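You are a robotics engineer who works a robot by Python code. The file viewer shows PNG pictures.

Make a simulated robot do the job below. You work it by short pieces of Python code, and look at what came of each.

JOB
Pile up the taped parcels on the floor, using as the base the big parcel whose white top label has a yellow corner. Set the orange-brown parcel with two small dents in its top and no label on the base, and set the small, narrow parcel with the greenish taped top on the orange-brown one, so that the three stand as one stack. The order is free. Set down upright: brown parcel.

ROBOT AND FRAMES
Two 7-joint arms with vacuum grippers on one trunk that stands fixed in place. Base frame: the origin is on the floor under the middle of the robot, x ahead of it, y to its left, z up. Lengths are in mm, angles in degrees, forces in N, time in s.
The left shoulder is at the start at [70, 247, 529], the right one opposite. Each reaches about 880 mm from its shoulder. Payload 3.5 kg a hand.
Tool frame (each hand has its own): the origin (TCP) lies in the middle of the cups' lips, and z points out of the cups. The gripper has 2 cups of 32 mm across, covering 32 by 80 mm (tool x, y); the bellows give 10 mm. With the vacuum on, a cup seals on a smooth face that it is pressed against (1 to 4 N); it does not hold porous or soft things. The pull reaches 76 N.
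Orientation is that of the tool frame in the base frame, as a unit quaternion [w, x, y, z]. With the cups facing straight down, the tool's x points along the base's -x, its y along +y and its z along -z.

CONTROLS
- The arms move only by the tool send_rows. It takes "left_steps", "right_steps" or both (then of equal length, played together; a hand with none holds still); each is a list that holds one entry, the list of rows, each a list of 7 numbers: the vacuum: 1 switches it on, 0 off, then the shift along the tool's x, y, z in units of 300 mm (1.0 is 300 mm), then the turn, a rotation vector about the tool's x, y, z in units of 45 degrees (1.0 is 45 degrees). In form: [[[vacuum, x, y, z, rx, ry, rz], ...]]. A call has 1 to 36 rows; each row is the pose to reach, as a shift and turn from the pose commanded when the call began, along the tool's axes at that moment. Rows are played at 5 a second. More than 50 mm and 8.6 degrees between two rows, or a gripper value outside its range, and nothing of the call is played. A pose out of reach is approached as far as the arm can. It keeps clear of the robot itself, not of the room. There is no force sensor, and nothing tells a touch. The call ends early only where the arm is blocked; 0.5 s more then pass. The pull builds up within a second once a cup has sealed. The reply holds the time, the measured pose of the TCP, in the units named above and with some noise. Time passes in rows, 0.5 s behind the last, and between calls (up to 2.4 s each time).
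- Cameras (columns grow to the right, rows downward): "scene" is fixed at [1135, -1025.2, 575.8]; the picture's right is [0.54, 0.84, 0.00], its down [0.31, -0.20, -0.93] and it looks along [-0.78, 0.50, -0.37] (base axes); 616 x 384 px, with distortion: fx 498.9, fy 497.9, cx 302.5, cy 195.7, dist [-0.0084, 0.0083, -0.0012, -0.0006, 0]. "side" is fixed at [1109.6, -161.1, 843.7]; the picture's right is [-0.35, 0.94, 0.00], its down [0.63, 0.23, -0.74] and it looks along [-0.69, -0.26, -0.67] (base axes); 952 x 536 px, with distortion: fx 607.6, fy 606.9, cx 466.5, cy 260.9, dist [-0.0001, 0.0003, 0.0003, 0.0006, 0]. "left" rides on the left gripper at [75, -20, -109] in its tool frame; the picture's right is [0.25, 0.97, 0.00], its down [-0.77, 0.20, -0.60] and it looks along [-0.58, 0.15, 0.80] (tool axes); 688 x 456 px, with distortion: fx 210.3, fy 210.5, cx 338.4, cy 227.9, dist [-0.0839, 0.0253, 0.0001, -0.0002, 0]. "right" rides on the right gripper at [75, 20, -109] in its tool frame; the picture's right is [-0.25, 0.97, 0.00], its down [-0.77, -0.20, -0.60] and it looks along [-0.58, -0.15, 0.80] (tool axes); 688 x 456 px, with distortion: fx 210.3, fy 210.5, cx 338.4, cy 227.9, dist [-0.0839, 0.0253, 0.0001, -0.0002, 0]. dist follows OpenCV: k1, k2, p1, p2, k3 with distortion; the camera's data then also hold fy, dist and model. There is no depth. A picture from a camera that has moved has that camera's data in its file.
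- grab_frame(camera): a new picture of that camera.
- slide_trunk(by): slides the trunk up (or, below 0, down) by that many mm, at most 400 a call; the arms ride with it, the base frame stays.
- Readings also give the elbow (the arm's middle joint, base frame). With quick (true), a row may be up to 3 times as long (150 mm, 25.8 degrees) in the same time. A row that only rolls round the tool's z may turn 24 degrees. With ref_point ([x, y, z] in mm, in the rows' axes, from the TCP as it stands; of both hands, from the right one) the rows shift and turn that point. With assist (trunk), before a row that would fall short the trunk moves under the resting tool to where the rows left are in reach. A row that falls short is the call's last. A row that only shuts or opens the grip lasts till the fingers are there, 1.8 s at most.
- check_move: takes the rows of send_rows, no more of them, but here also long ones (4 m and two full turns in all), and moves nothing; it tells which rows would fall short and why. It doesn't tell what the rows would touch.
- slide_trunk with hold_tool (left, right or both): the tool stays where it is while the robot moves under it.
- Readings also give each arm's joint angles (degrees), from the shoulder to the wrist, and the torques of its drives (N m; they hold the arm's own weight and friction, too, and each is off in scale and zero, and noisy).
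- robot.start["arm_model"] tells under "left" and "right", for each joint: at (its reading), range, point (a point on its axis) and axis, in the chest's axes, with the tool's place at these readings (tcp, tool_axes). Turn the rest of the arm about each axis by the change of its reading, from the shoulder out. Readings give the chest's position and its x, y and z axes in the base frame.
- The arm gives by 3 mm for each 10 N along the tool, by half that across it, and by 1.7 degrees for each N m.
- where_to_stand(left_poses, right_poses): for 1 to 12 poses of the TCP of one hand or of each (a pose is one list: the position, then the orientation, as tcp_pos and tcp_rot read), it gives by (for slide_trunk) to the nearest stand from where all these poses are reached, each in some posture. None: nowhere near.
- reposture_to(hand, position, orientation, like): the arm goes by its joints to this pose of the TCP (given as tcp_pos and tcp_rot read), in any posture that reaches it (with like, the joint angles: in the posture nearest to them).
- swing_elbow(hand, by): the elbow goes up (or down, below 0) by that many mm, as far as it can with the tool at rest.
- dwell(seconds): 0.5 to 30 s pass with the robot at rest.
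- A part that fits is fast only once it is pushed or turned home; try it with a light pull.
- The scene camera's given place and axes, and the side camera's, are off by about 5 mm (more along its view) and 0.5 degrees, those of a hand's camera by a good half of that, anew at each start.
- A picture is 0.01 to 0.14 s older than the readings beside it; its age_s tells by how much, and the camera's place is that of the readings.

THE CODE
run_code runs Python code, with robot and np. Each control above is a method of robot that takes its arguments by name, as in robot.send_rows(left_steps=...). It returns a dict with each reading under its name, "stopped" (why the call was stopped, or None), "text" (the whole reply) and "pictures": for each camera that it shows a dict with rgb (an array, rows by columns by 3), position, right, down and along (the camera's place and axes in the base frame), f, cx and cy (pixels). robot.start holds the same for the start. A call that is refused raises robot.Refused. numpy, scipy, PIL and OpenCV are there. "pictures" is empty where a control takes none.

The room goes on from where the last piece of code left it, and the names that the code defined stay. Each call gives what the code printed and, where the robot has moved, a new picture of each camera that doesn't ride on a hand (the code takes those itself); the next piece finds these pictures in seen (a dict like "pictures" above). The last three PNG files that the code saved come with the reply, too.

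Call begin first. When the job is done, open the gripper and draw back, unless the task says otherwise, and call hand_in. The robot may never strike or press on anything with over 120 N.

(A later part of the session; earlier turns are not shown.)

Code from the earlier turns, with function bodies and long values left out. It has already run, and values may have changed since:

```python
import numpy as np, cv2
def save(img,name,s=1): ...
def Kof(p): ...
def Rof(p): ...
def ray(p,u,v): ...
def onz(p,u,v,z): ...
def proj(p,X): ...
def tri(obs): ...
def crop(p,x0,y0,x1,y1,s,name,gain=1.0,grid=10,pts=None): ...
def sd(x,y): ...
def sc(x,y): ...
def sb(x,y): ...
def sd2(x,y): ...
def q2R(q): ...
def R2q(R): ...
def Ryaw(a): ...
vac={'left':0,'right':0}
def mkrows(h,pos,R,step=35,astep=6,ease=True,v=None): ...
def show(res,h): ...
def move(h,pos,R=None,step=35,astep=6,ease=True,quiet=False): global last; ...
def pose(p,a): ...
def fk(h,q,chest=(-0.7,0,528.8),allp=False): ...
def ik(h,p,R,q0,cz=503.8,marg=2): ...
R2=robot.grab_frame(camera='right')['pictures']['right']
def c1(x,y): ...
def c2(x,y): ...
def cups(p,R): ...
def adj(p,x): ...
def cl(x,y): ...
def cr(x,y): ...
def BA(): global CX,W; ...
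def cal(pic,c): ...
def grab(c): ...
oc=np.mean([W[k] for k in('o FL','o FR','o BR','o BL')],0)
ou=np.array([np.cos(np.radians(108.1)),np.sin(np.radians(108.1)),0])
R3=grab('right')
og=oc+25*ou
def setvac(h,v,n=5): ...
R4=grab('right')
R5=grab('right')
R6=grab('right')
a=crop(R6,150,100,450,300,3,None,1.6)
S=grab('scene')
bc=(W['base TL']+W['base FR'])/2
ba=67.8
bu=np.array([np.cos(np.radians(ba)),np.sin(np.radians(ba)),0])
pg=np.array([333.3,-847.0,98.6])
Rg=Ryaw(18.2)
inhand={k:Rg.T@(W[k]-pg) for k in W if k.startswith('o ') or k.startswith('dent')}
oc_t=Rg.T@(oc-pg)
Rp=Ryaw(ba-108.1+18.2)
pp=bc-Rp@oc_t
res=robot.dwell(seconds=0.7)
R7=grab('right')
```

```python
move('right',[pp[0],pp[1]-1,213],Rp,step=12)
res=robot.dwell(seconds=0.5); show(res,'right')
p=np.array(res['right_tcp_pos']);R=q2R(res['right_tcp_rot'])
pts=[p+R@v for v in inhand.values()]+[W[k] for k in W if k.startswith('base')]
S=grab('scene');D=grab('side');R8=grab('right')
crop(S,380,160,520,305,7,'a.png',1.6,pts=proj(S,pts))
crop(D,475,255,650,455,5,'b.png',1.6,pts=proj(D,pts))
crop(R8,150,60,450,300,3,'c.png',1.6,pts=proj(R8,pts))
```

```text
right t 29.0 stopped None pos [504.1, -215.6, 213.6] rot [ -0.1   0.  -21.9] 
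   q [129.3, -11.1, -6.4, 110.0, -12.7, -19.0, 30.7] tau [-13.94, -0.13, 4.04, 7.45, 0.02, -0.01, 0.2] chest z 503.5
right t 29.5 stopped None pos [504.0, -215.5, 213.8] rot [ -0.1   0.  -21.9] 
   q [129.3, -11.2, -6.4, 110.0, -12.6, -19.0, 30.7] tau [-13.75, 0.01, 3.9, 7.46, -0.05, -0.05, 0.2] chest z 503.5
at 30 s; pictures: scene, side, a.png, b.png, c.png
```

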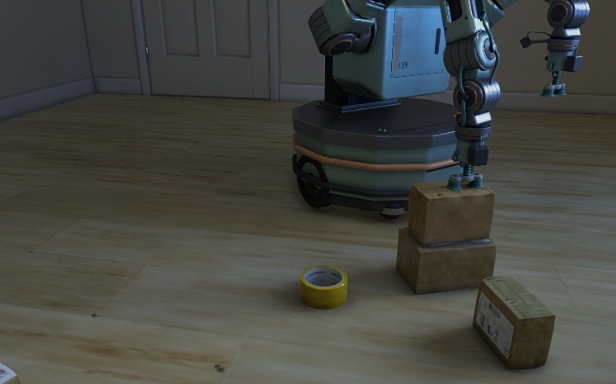

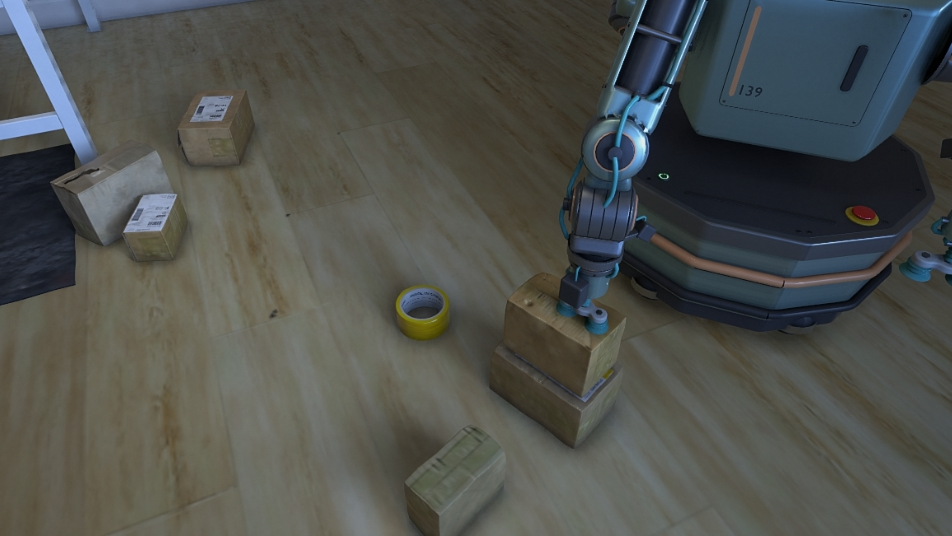

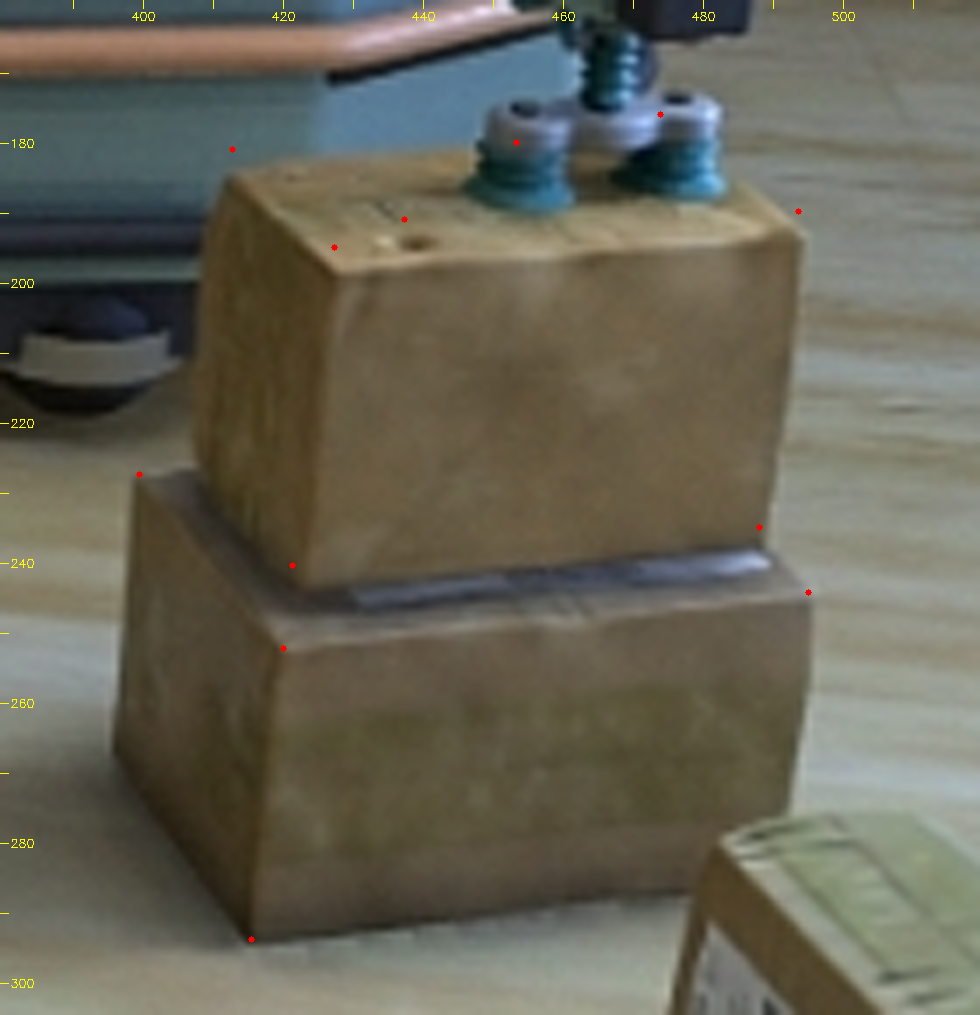

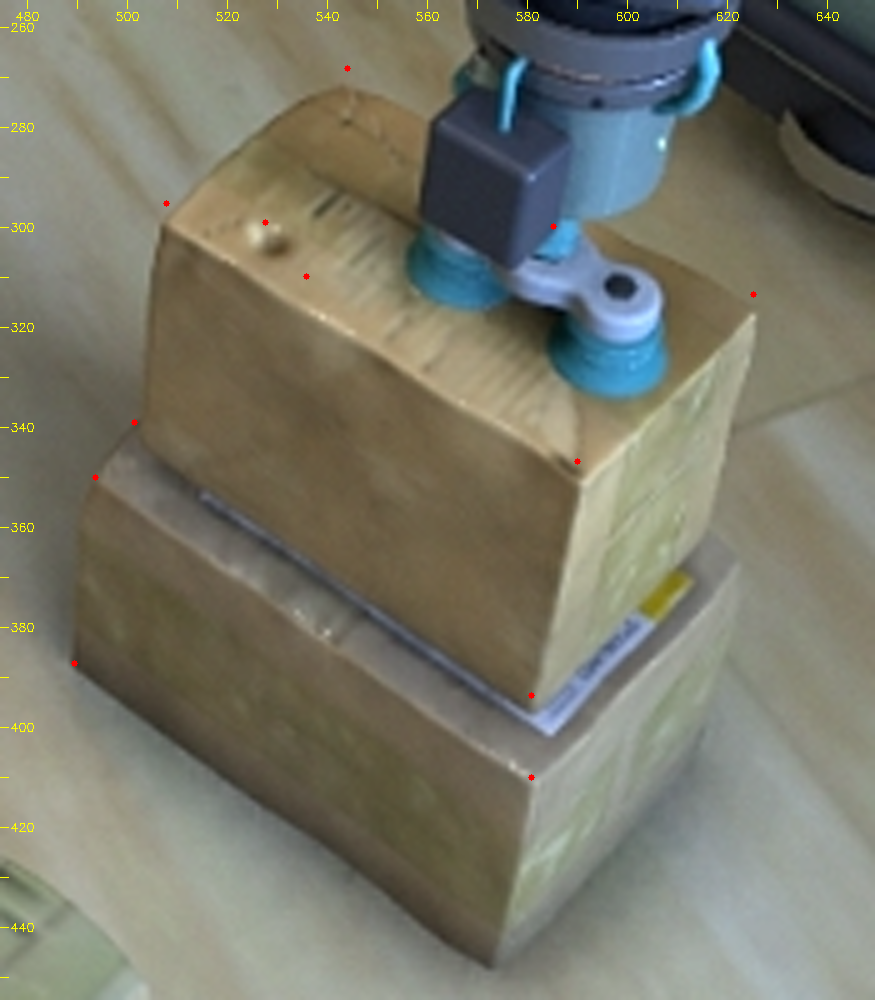

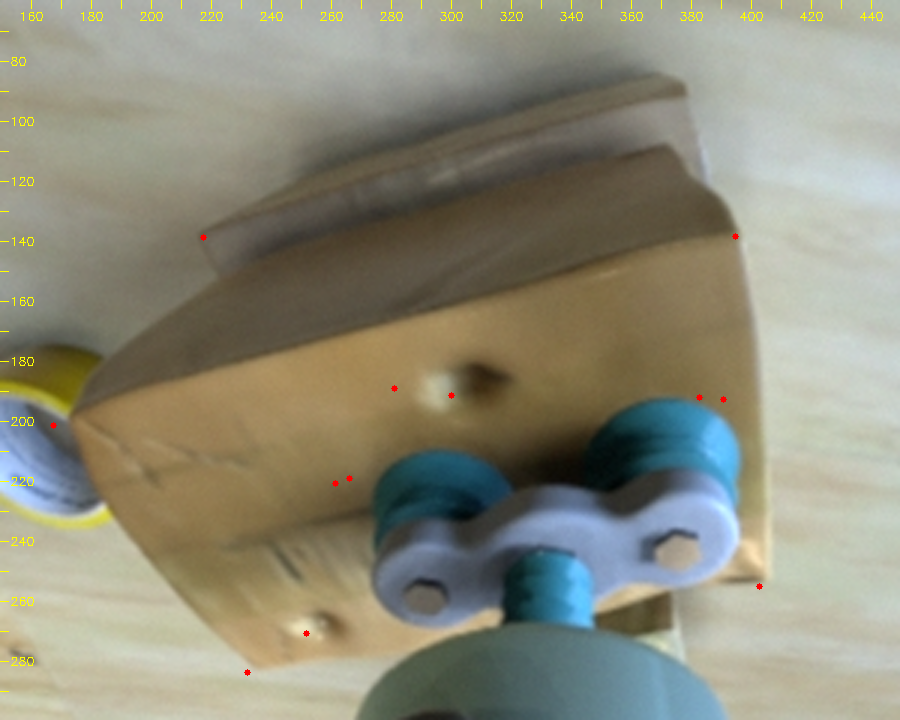

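```python
def bolt(pic):
    g=cv2.cvtColor(pic['rgb'],cv2.COLOR_RGB2GRAY).astype(np.float32)
    g=cv2.resize(g,None,fx=4,fy=4,interpolation=cv2.INTER_CUBIC)
    t=cv2.resize(cv2.cvtColor(R2['rgb'],cv2.COLOR_RGB2GRAY).astype(np.float32),None,fx=4,fy=4,interpolation=cv2.INTER_CUBIC)[228*4:252*4,361*4:389*4]
    m=cv2.matchTemplate(g[215*4:275*4,350*4:400*4],t,cv2.TM_CCOEFF_NORMED);_,v,_,loc=cv2.minMaxLoc(m)
    return loc[0]/4-11,loc[1]/4-13,round(v,2)
for n,pc in(('R3',R3),('R4',R4),('R5',R5),('R6',R6),('R7',R7),('R8',R8)):print(n,bolt(pc))
for z in (208,205,202,200):
    res=move('right',[pp[0],pp[1]-1,z],Rp,step=3)
    pc=grab('right');b=bolt(pc);print(z,b)
    if b[1]>5.5:break
```

```text
R3 (0.0, 0.0, 1.0)
R4 (1.25, 6.25, 0.98)
R5 (1.5, 6.5, 0.98)
R6 (1.0, 5.5, 0.98)
R7 (0.25, 2.0, 0.85)
R8 (0.0, 1.5, 0.87)
right t 30.6 stopped None pos [504.1, -214.9, 208.1] rot [ -0.1   0.  -21.9] 
   q [128.6, -11.2, -6.3, 109.8, -12.5, -18.6, 30.7] tau [-14.56, 0.46, 3.97, 7.31, 0.06, 0.1, 0.17] chest z 503.5
208 (-0.25, 1.5, 0.86)
right t 31.1 stopped None pos [503.4, -215.7, 207.9] rot [ -0.2   0.1 -21.9] 
   q [128.4, -11.2, -6.3, 109.7, -12.4, -18.5, 30.8] tau [-16.05, 0.55, 4.18, 6.88, -0.05, 0.24, 0.15] chest z 503.6
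205 (-0.25, 1.25, 0.87)
right t 31.7 stopped None pos [503.5, -215.7, 207.6] rot [ -0.2   0.1 -21.9] 
   q [128.2, -11.2, -6.3, 109.6, -12.4, -18.5, 30.8] tau [-19.31, 0.63, 4.78, 7.81, 0.11, 0.48, 0.24] chest z 503.7
202 (-0.25, 1.5, 0.86)
right t 32.4 stopped None pos [504.0, -215.0, 206.7] rot [ -0.2   0.1 -21.9] 
   q [128.1, -11.2, -6.3, 109.5, -12.4, -18.4, 30.8] tau [-19.53, 0.8, 4.25, 7.64, 0.04, 0.47, 0.19] chest z 503.6
200 (0.0, 2.25, 0.85)
at 32 s; pictures: scene, side
```

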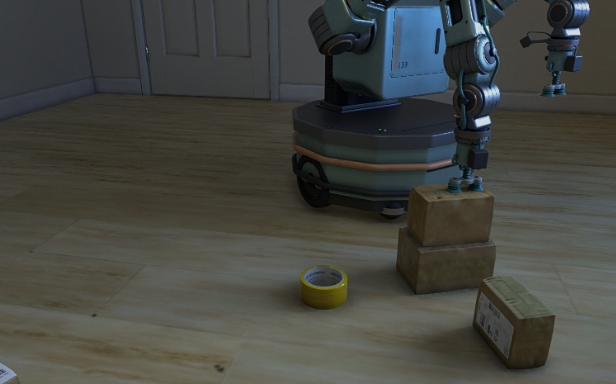

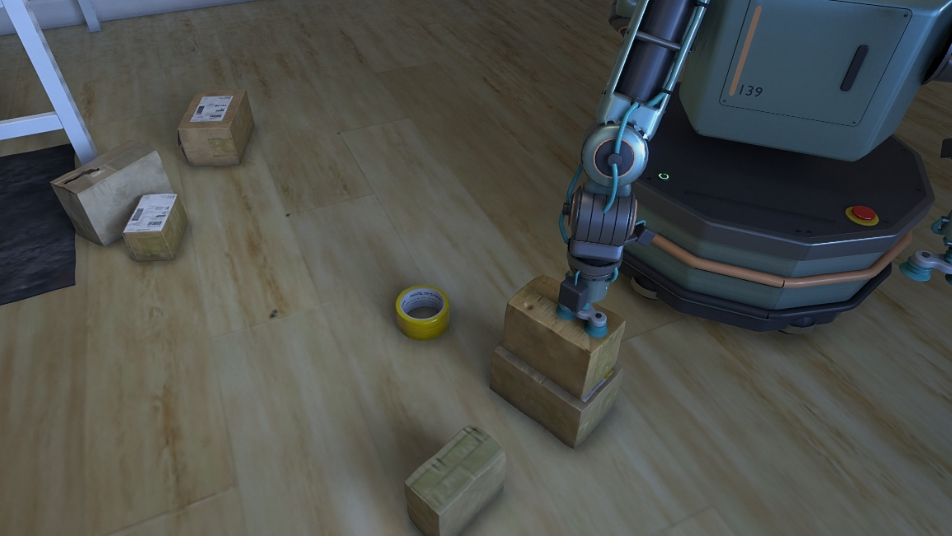

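```python
move('right',[pp[0],pp[1]-1,206],Rp,step=3)
setvac('right',0,7)
move('right',[pp[0],pp[1]-1,225],Rp,step=6)
move('right',[pp[0],pp[1]-1,300],Rp,step=20)
res=robot.dwell(seconds=0.5)
S1=grab('scene');D1=grab('side');R9=grab('right')
crop(S1,380,160,520,305,7,'a.png',1.6)
crop(D1,475,255,650,455,5,'b.png',1.6)
crop(R9,220,70,420,240,5,'c.png',1.6)
```

```text
right t 33.6 stopped None pos [503.5, -215.4, 207.0] rot [ -0.1   0.  -21.9] 
   q [128.3, -11.1, -6.3, 109.8, -12.4, -18.3, 30.6] tau [-13.58, -0.32, 4.31, 6.76, 0.16, -0.08, 0.22] chest z 503.4
right t 35.7 stopped None pos [503.5, -215.3, 207.2] rot [ -0.1   0.  -21.9] 
   q [128.4, -11.1, -6.3, 109.8, -12.4, -18.4, 30.7] tau [18.17, 2.21, -0.75, -2.02, -0.04, 0.04, 0.12] chest z 503.5
right t 37.2 stopped None pos [503.9, -216.1, 225.4] rot [ -0.1   0.1 -21.9] 
   q [131.1, -11.0, -6.2, 110.7, -12.7, -20.2, 30.6] tau [18.13, 2.36, -0.49, -2.55, -0.01, 0.0, 0.19] chest z 503.5
right t 38.8 stopped None pos [503.0, -219.2, 299.9] rot [ -0.1   0.1 -21.9] 
   q [141.7, -10.6, -6.1, 112.6, -13.7, -28.8, 30.4] tau [17.84, 1.67, -0.15, -3.15, 0.05, -0.02, 0.23] chest z 503.5
at 39 s; pictures: scene, side, a.png, b.png, c.png
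```

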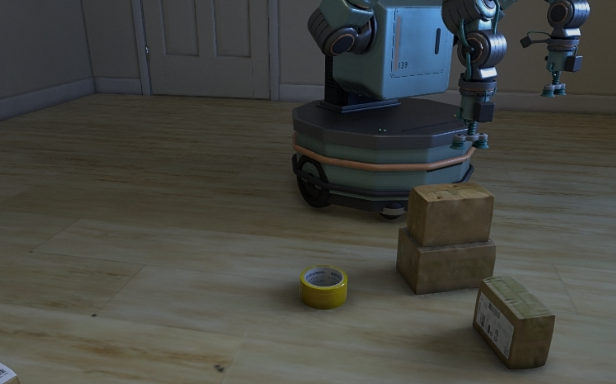

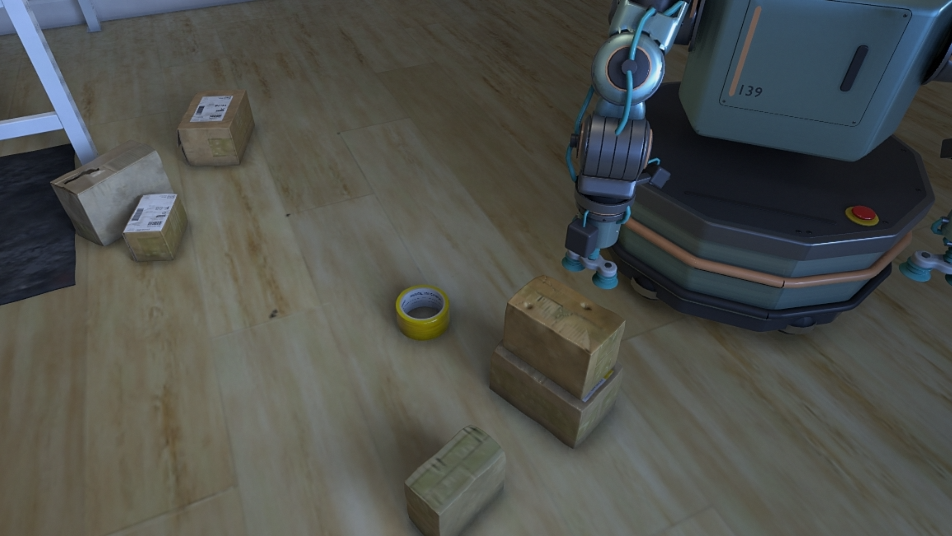

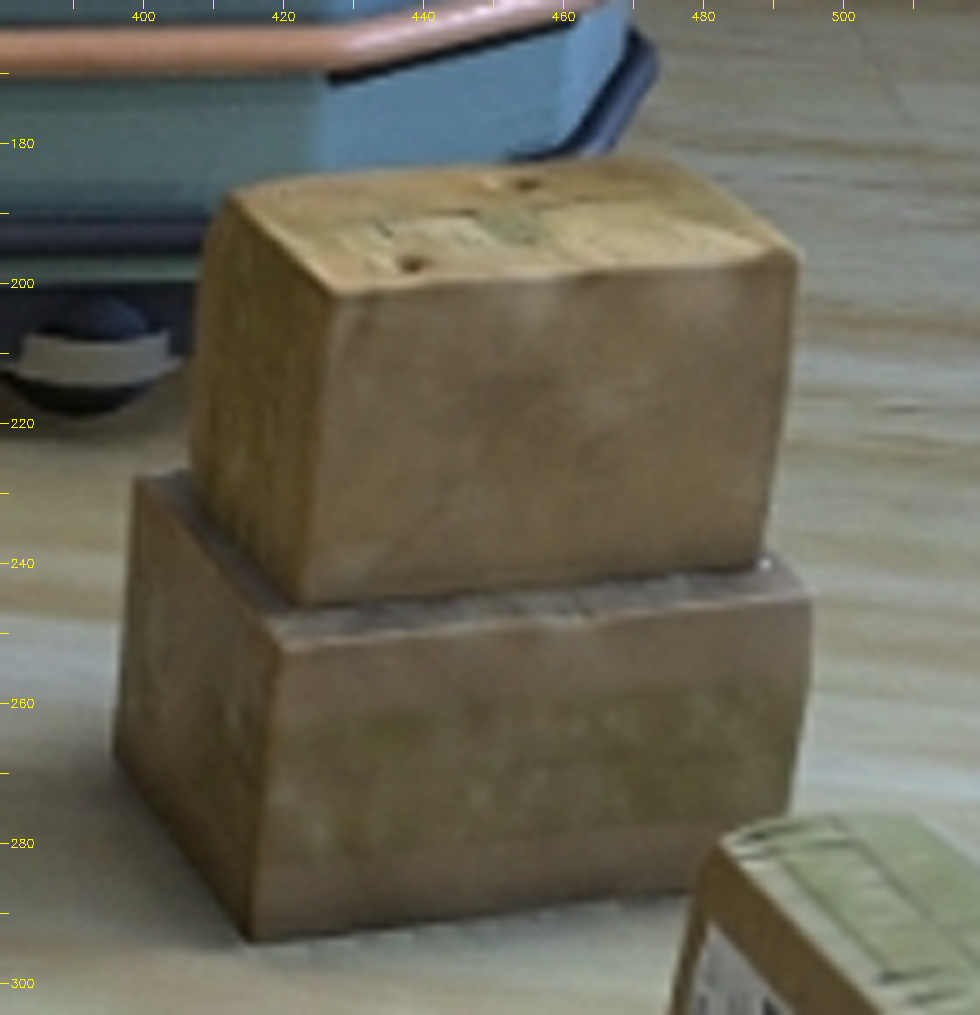

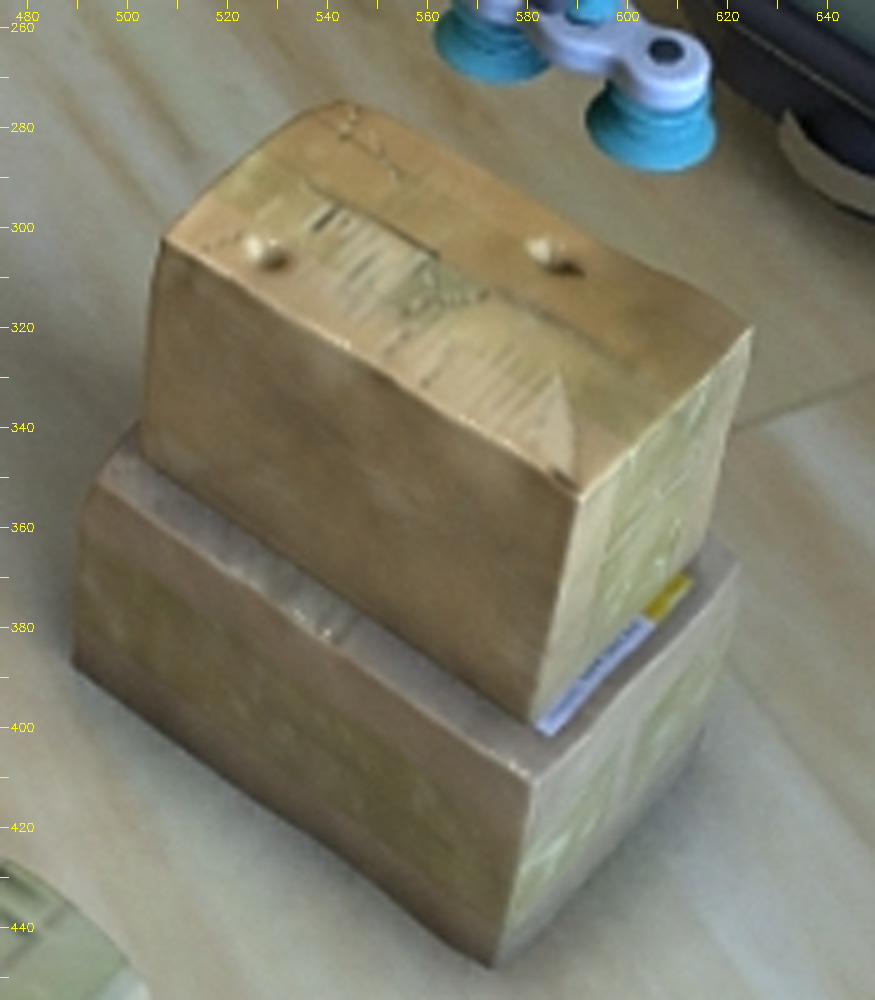

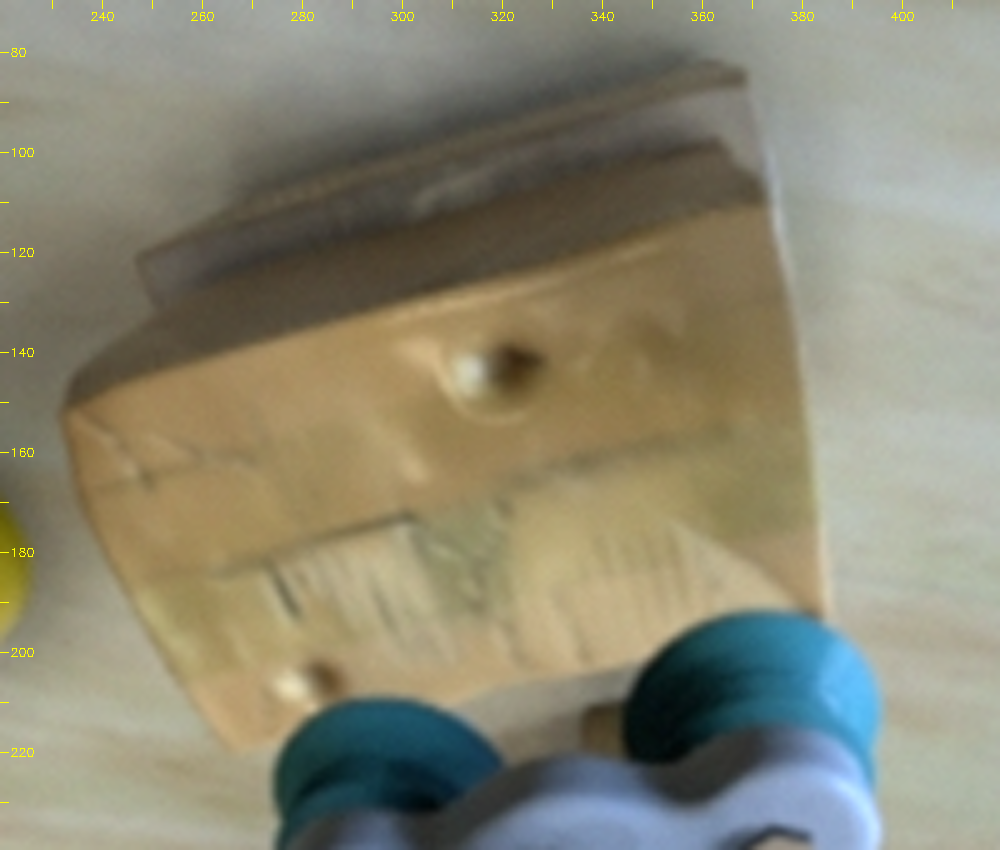

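```python
def s1(x,y): return (380+x/7-.5,160+y/7-.5)
def d1(x,y): return (475+x/5-.5,255+y/5-.5)
def r9(x,y): return (220+x/5-.5,70+y/5-.5)
O2={}
for k,ob in {'FL':[(S1,*s1(335,293)),(D1,*d1(163,238)),(R9,*r9(235,750))],'FR':[(S1,*s1(800,252)),(D1,*d1(580,497))],'BR':[(S1,*s1(655,157)),(D1,*d1(752,327)),(R9,*r9(768,205))],'BL':[(S1,*s1(230,192)),(D1,*d1(340,100)),(R9,*r9(60,410))],'d1':[(S1,*s1(512,184)),(D1,*d1(553,256)),(R9,*r9(492,370))],'d2':[(S1,*s1(403,264)),(D1,*d1(266,253)),(R9,*r9(305,683))]}.items():
    O2[k],e=tri(ob);print(k,O2[k],e)
o2=np.mean([O2[k] for k in('FL','FR','BR','BL')],0);d=O2['FR']-O2['FL']+O2['BR']-O2['BL'];print(o2,np.degrees(np.arctan2(d[1],d[0])))
gc=np.mean([W[k] for k in('g far L','g far R','g near L','g near R')],0);print(gc)
move('right',[690,-295,290],66.8)
move('right',[715,-290,180],66.8,step=25)
res=robot.dwell(seconds=0.5);show(res,'right')
G1=grab('right')
gk=('g far L','g far R','g near L','g near R')
crop(G1,220,70,460,240,5,'a.png',1.5,pts=proj(G1,[W[k] for k in gk]))
gu=np.array([np.cos(np.radians(156.8)),np.sin(np.radians(156.8)),0])
for off in (0,4,8,12):
    print(off,robot.check_move(right_steps=[mkrows('right',np.r_[(gc+off*gu)[:2],94],Ryaw(66.8))])['text'][:150])
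```

```text
FL [ 505.5 -323.5  202.9] [0.3, 0.2, 0.1]
FR [ 558.7 -189.5  203.7] [0.0, 0.0]
BR [ 480.9 -157.6  203.2] [0.5, 1.0, 0.8]
BL [ 428.8 -290.1  202.1] [1.2, 0.8, 1.1]
d1 [ 474.2 -215.6  204.1] [0.5, 0.6, 0.3]
d2 [ 502.4 -293.8  204.6] [0.9, 0.5, 1.0]
[ 493.5 -240.1  203. ] 68.46563872184034
[ 721.6 -322.1  101.3]
right t 44.5 stopped None pos [688.5, -293.7, 290.2] rot [ 0.1  0.  66.9] 
   q [115.0, -2.0, -22.3, 58.8, -36.1, -52.5, -44.9] tau [25.01, -1.03, -1.28, -4.54, 0.09, 0.16, 0.18] chest z 503.5
right t 46.5 stopped None pos [715.4, -287.9, 180.4] rot [ 0.1  0.  66.9] 
   q [97.8, 1.2, -18.0, 40.9, -30.7, -53.3, -45.1] tau [26.22, -0.36, -0.56, -5.53, -0.03, 0.1, 0.17] chest z 503.5
right t 47.0 stopped None pos [715.4, -287.9, 180.1] rot [ 0.1  0.  66.9] 
   q [97.8, 1.1, -18.0, 40.9, -30.7, -53.3, -45.1] tau [26.16, -0.6, -0.45, -5.32, 0.06, 0.03, 0.16] chest z 503.5
0 every row is in reach
4 every row is in reach
8 every row is in reach
12 every row is in reach
at 47 s; pictures: scene, side, a.png
```

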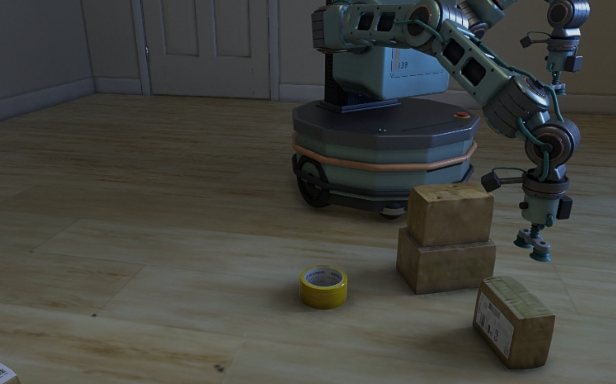

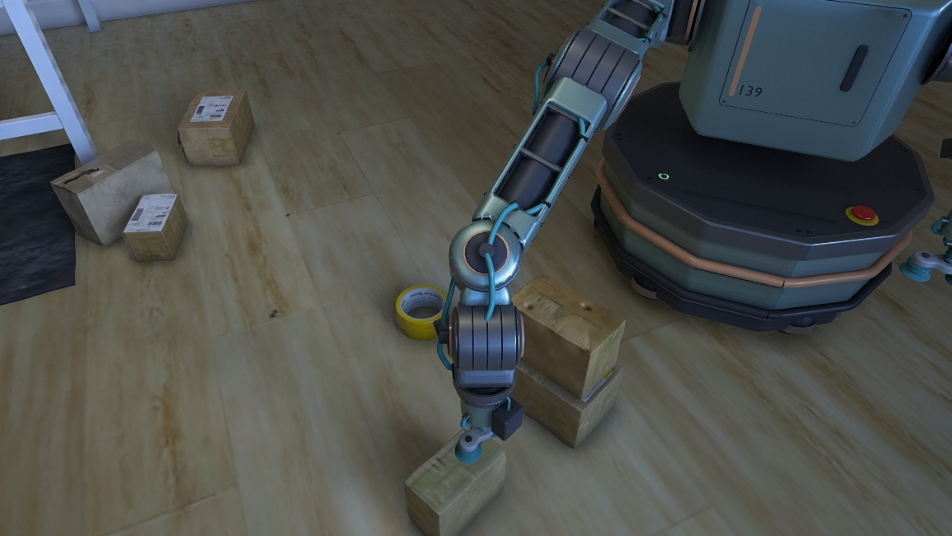

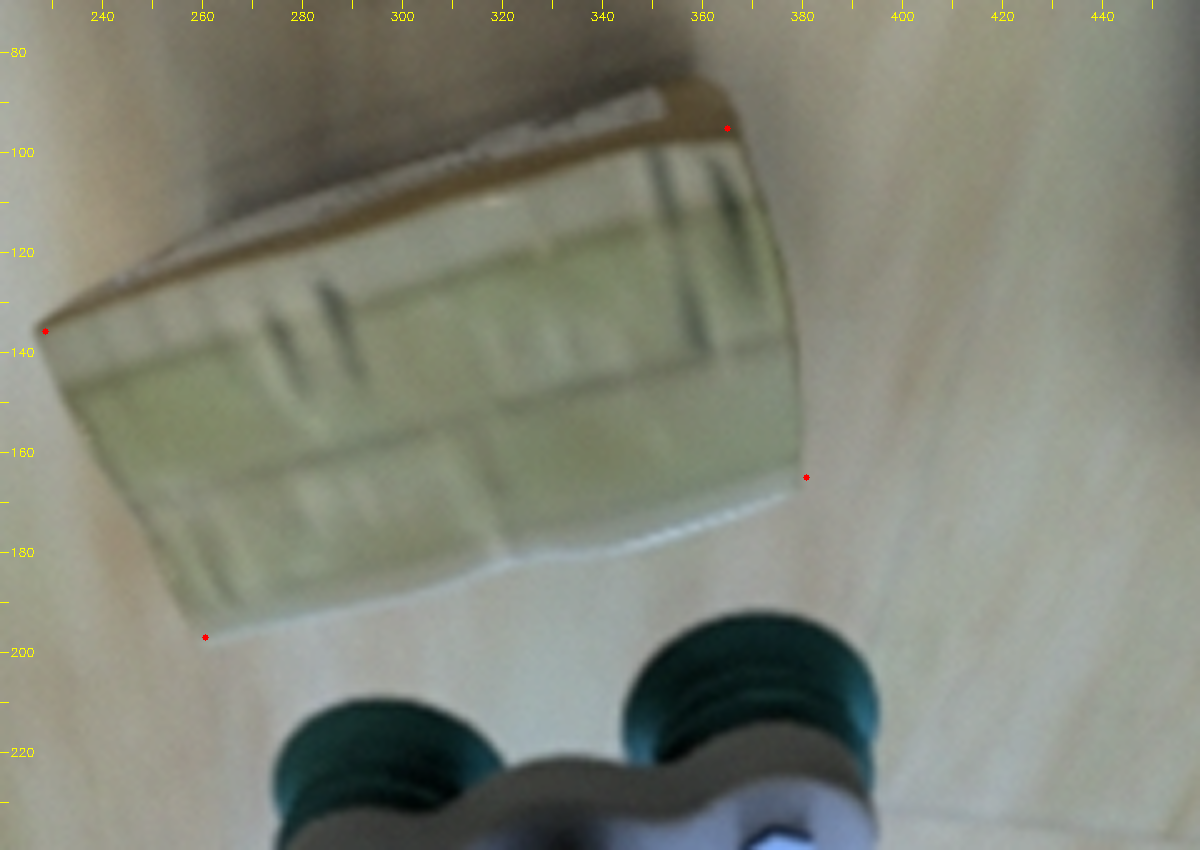

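```python
gg=gc+2*gu+np.array([0.4,0.9,0])
move('right',[gg[0],gg[1],118],66.8,step=15)
for z in (106,102,99,97,95):
    res=move('right',[gg[0],gg[1],z],66.8,step=4)
    pc=grab('right');b=bolt(pc);print(z,b)
    if b[1]>3.5:break
res=setvac('right',1,6)
pg2=np.array(res['right_tcp_pos']);Rg2=q2R(res['right_tcp_rot'])
G2=grab('right');print(bolt(G2))
crop(G2,170,110,460,300,4,'a.png',1.5,pts=proj(G2,[W[k] for k in gk]))
```

```text
right t 49.0 stopped None pos [719.4, -317.8, 116.1] rot [ 0.1  0.  66.9] 
   q [84.8, 6.5, -12.4, 23.7, -25.6, -58.5, -50.0] tau [26.13, -0.37, 0.15, -5.43, -0.02, 0.14, 0.21] chest z 503.5
right t 50.4 stopped None pos [718.8, -319.8, 107.0] rot [ 0.1  0.  66.9] 
   q [82.2, 7.0, -10.5, 19.9, -23.4, -60.1, -51.8] tau [25.18, 0.25, 0.53, -5.38, 0.03, -0.01, 0.21] chest z 503.5
106 (-7.0, 12.5, 0.62)
right t 51.9 stopped None pos [718.7, -319.8, 106.7] rot [ 0.1  0.  66.9] 
   q [82.1, 7.0, -10.4, 19.8, -23.3, -60.2, -51.9] tau [-24.09, -0.23, 0.07, 15.77, 0.09, 0.07, 0.18] chest z 503.5
(-6.75, 12.5, 0.62)
at 52 s; pictures: scene, side, a.png
```

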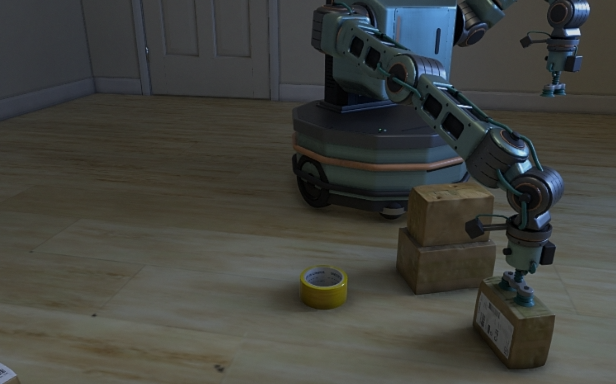

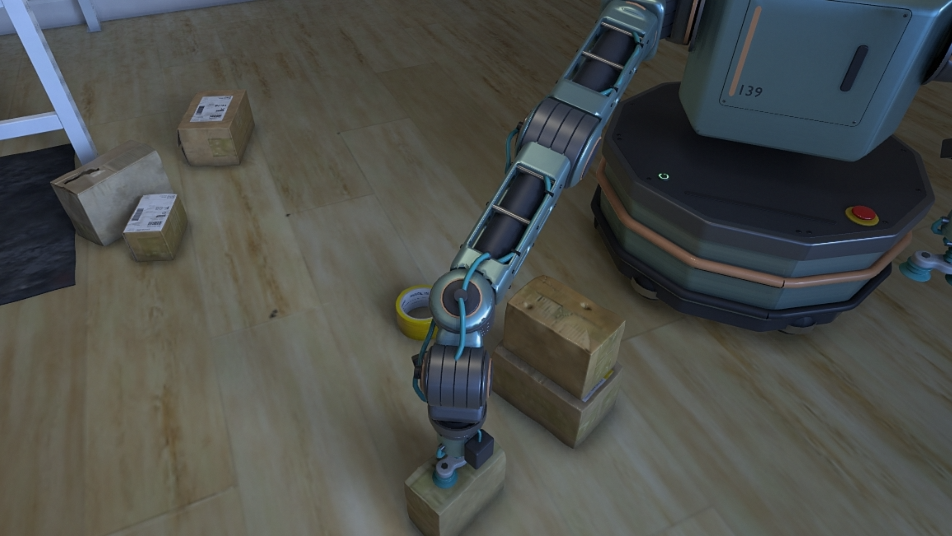

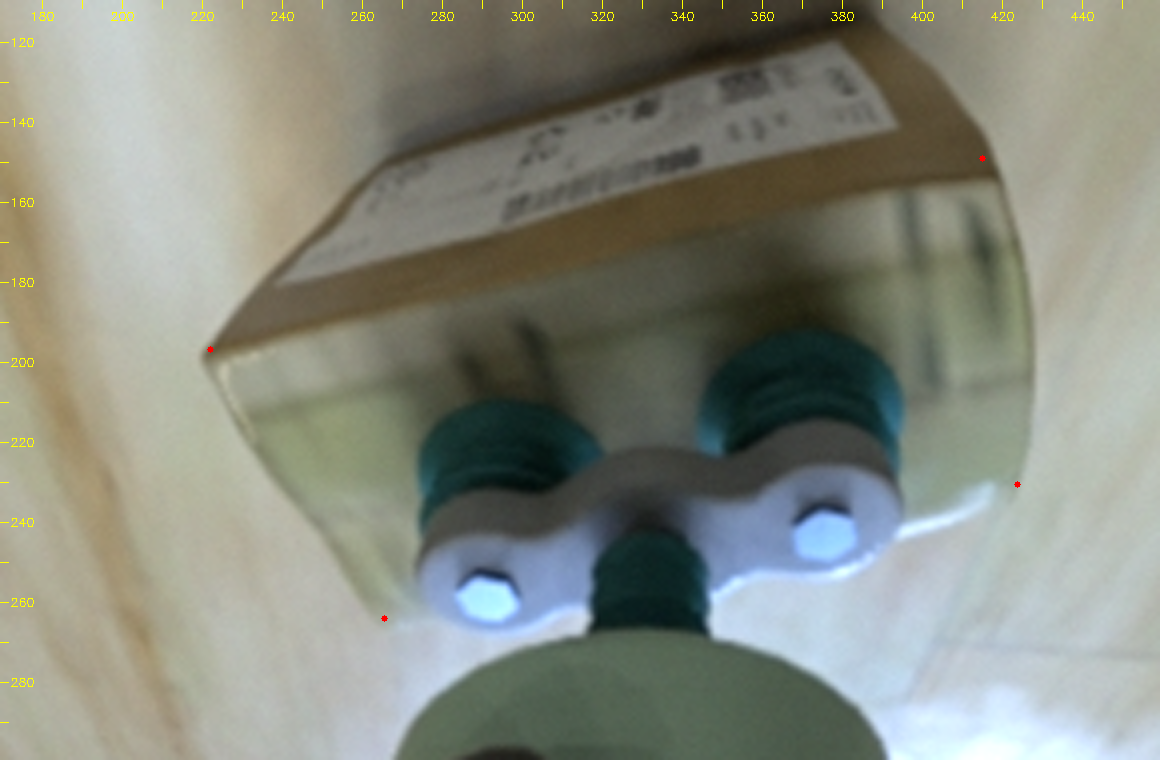

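```python
move('right',[gg[0]-2,gg[1]+1,128],66.8,step=6)
res=robot.dwell(seconds=0.5);show(res,'right')
G3=grab('right');S=grab('scene')
crop(G3,170,110,460,300,4,'a.png',1.5)
crop(S,450,230,590,384,6,'b.png',1.6)
```

```text
right t 53.6 stopped None pos [718.2, -319.6, 127.9] rot [ 0.1  0.1 66.8] 
   q [88.0, 5.8, -14.6, 28.5, -27.7, -56.4, -48.6] tau [-23.03, -0.13, 0.89, 15.08, -0.02, 0.1, 0.25] chest z 503.5
right t 54.1 stopped None pos [718.2, -319.5, 127.9] rot [ 0.1  0.1 67. ] 
   q [88.0, 5.8, -14.6, 28.4, -27.7, -56.4, -48.6] tau [-23.84, -0.17, 0.45, 14.45, 0.01, 0.01, 0.19] chest z 503.5
at 54 s; pictures: scene, side, a.png, b.png
```

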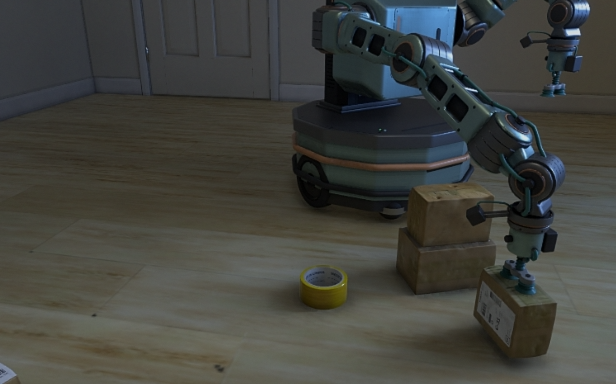

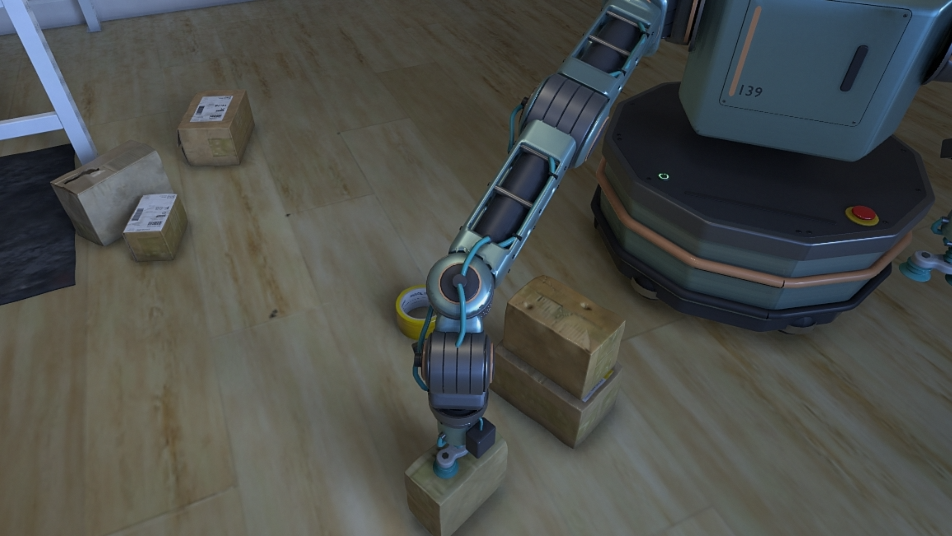

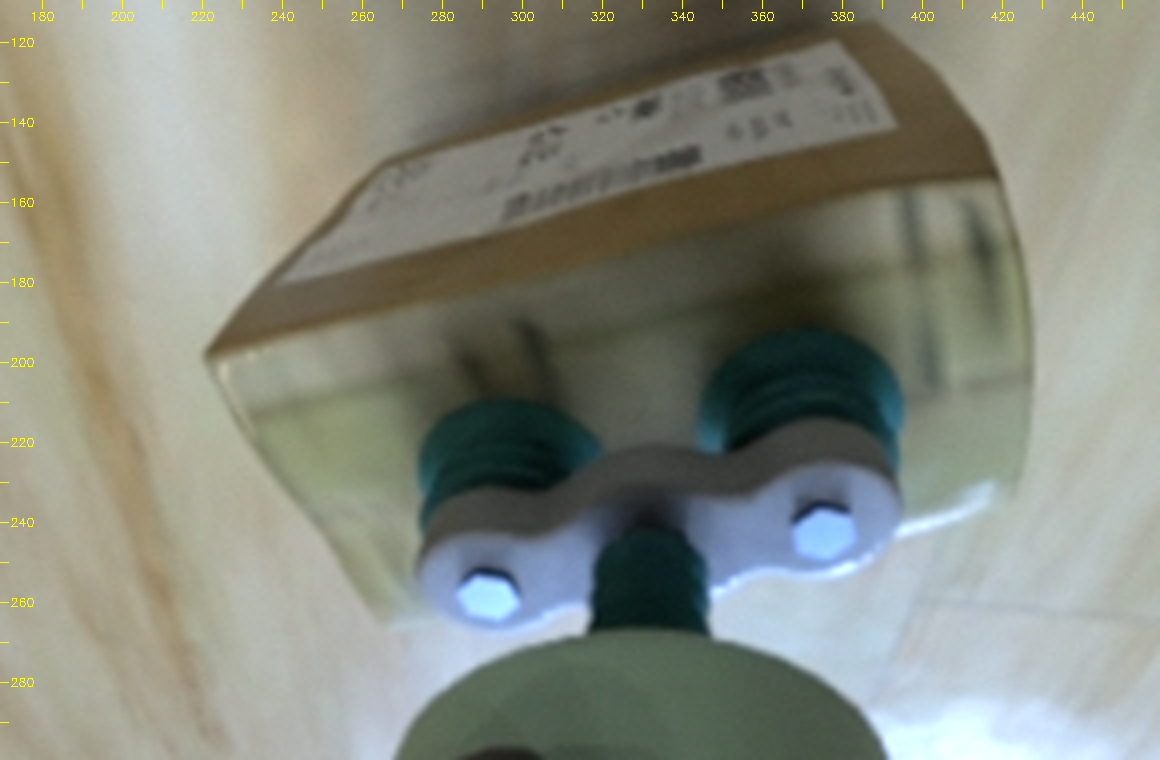

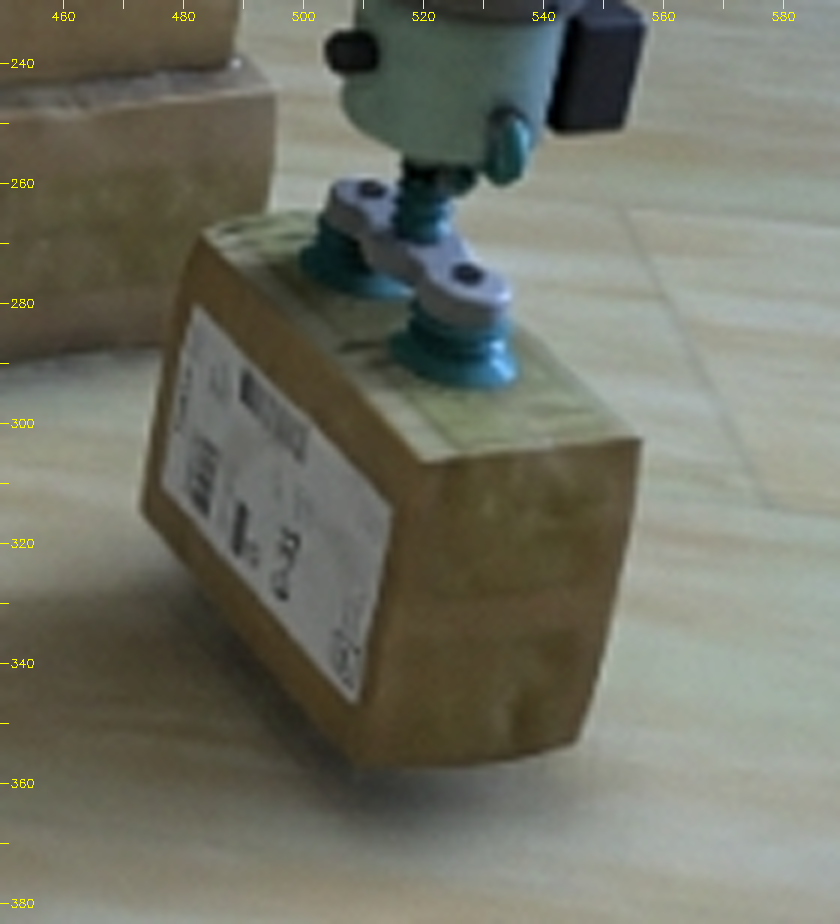

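```python
gc_t=Rg2.T@(gc+np.array([0.2,0.6,0])-pg2);print(gc_t)
Rp2=Ryaw(68.3-90)
pp2=o2-Rp2@gc_t;print(pp2)
inh2={k:Rg2.T@(W[k]-pg2) for k in W if k.startswith('g ')}
move('right',[705,-315,365],66.8,step=22)
print(robot.check_move(right_steps=[mkrows('right',[pp2[0],pp2[1],365],Rp2,step=22,astep=5)])['text'])
move('right',[pp2[0],pp2[1],365],Rp2,step=22,astep=5)
move('right',[pp2[0],pp2[1],326],Rp2,step=10)
res=robot.dwell(seconds=0.5); show(res,'right')
p=np.array(res['right_tcp_pos']);R=q2R(res['right_tcp_rot'])
pts=[p+R@v for v in inh2.values()]+[O2[k] for k in('FL','FR','BR','BL')]
S=grab('scene');D=grab('side');G4=grab('right')
crop(S,380,110,520,305,5,'a.png',1.6,pts=proj(S,pts))
crop(D,475,205,660,455,4,'b.png',1.6,pts=proj(D,pts))
crop(G4,170,60,460,300,3,'c.png',1.6,pts=proj(G4,pts))
```

```text
[ 0.4 -3.5  5.4]
[ 495.1 -237.   208.3]
right t 57.8 stopped None pos [705.5, -312.0, 365.5] rot [ 0.1  0.1 67. ] 
   q [118.3, 3.0, -18.3, 49.9, -36.9, -64.9, -44.2] tau [-23.15, 1.89, 1.96, 15.08, 0.03, 0.0, 0.2] chest z 503.5
every row is in reach
right t 63.5 stopped None pos [494.8, -235.7, 364.7] rot [ -0.2   0.  -21.3] 
   q [150.6, -9.7, -8.7, 114.1, -15.6, -36.5, 28.0] tau [-16.88, 0.92, 4.31, 11.14, 0.02, -0.13, 0.24] chest z 503.7
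right t 65.2 stopped None pos [493.8, -234.2, 325.7] rot [ -0.2   0.  -21.3] 
   q [145.7, -9.8, -8.4, 114.7, -14.8, -30.9, 27.6] tau [-15.87, 0.99, 3.96, 10.34, 0.03, 0.03, 0.14] chest z 503.7
right t 65.7 stopped None pos [493.8, -234.3, 325.9] rot [ -0.2   0.  -21.3] 
   q [145.7, -9.8, -8.4, 114.7, -14.8, -30.9, 27.6] tau [-15.3, 1.16, 3.78, 10.02, 0.01, 0.01, 0.23] chest z 503.7
at 66 s; pictures: scene, side, a.png, b.png, c.png
```

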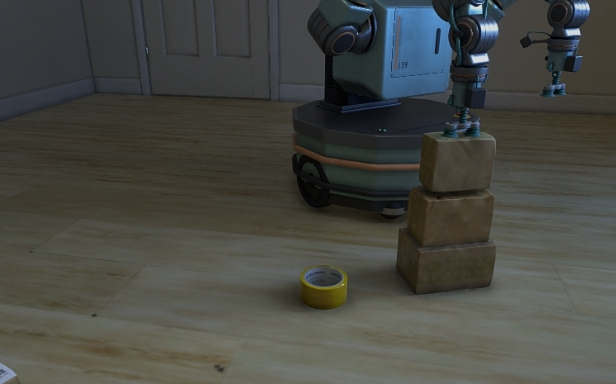

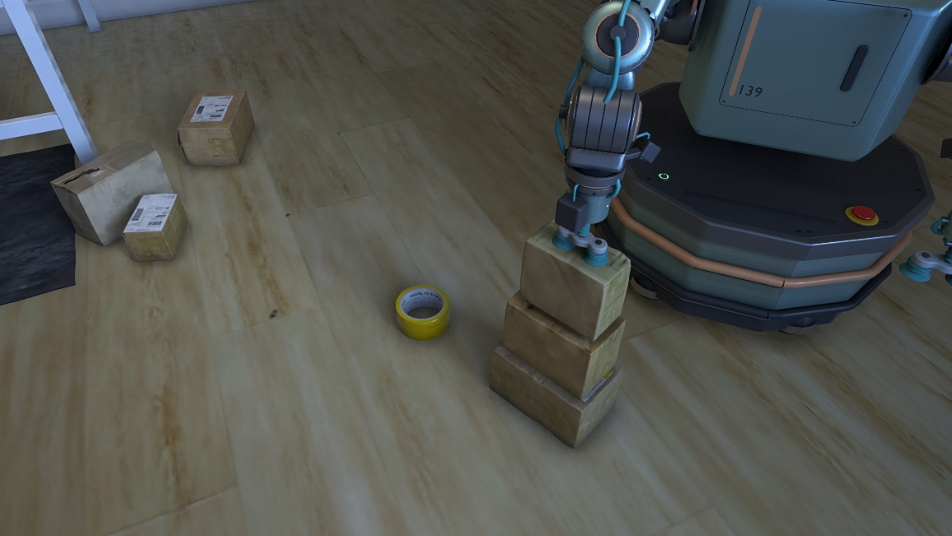

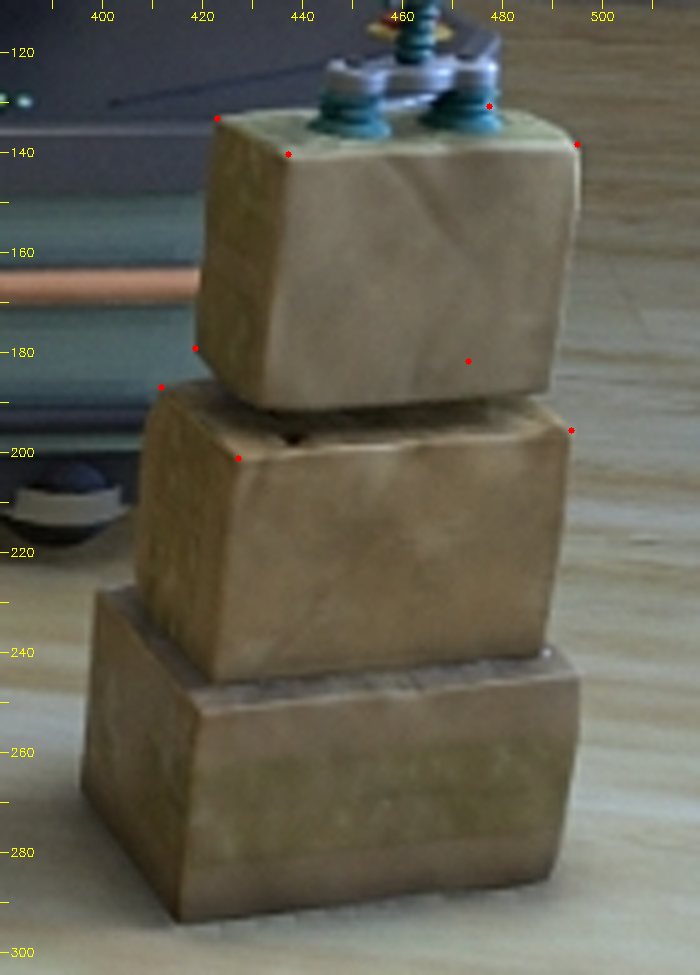

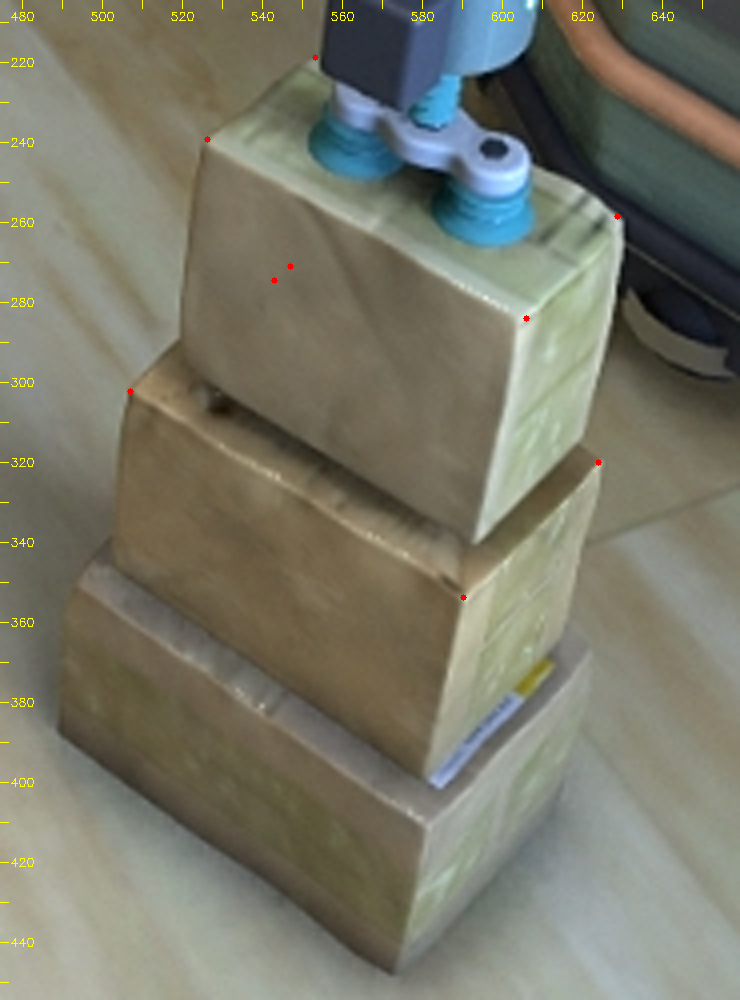

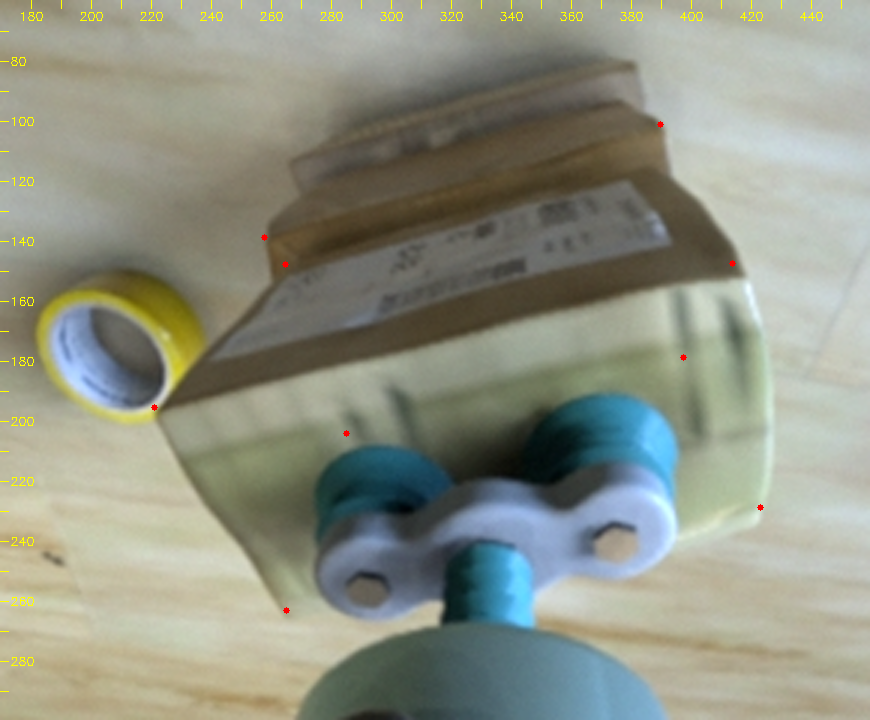

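```python
t2=pp2+np.array([0.5,-2.5,0])
for z in (319,316,314,312,310,308):
    res=move('right',[t2[0],t2[1],z],Rp2,step=3)
    pc=grab('right');b=bolt(pc);print(z,res['right_tcp_pos'][2]-z,b)
    if res['right_tcp_pos'][2]-z>2.0 or (b[2]>.8 and b[1]>3):break
S=grab('scene');crop(S,380,110,520,305,5,'a.png',1.6)
```

```text
right t 66.7 stopped None pos [495.7, -238.1, 319.1] rot [ -0.2   0.  -21.3] 
   q [144.8, -9.6, -8.6, 114.7, -14.6, -30.1, 27.3] tau [-15.7, 0.8, 4.09, 10.12, 0.1, 0.03, 0.21] chest z 503.7
319 0.10000000000002274 (-0.5, -0.75, 0.88)
right t 67.4 stopped None pos [494.9, -237.8, 316.9] rot [ -0.2   0.  -21.3] 
   q [144.4, -9.6, -8.6, 114.6, -14.6, -29.7, 27.3] tau [-15.67, 1.31, 3.56, 10.32, 0.07, 0.1, 0.23] chest z 503.7
316 0.8999999999999773 (-0.5, -0.75, 0.88)
right t 68.2 stopped None pos [496.8, -239.2, 315.9] rot [  0.   -0.1 -21.8] 
   q [144.2, -9.3, -8.7, 114.5, -14.6, -29.7, 27.4] tau [-18.01, 1.78, 4.1, 10.63, 0.01, 0.13, 0.29] chest z 503.8
314 1.8999999999999773 (-0.5, -0.75, 0.88)
right t 69.0 stopped None pos [496.5, -238.9, 315.5] rot [  0.   -0.1 -21.9] 
   q [144.2, -9.4, -8.6, 114.6, -14.5, -29.5, 27.5] tau [-18.8, 1.25, 5.18, 11.45, -0.24, -0.24, 0.32] chest z 503.7
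312 3.5 (-0.25, -0.5, 0.87)
at 69 s; pictures: scene, side, a.png
```

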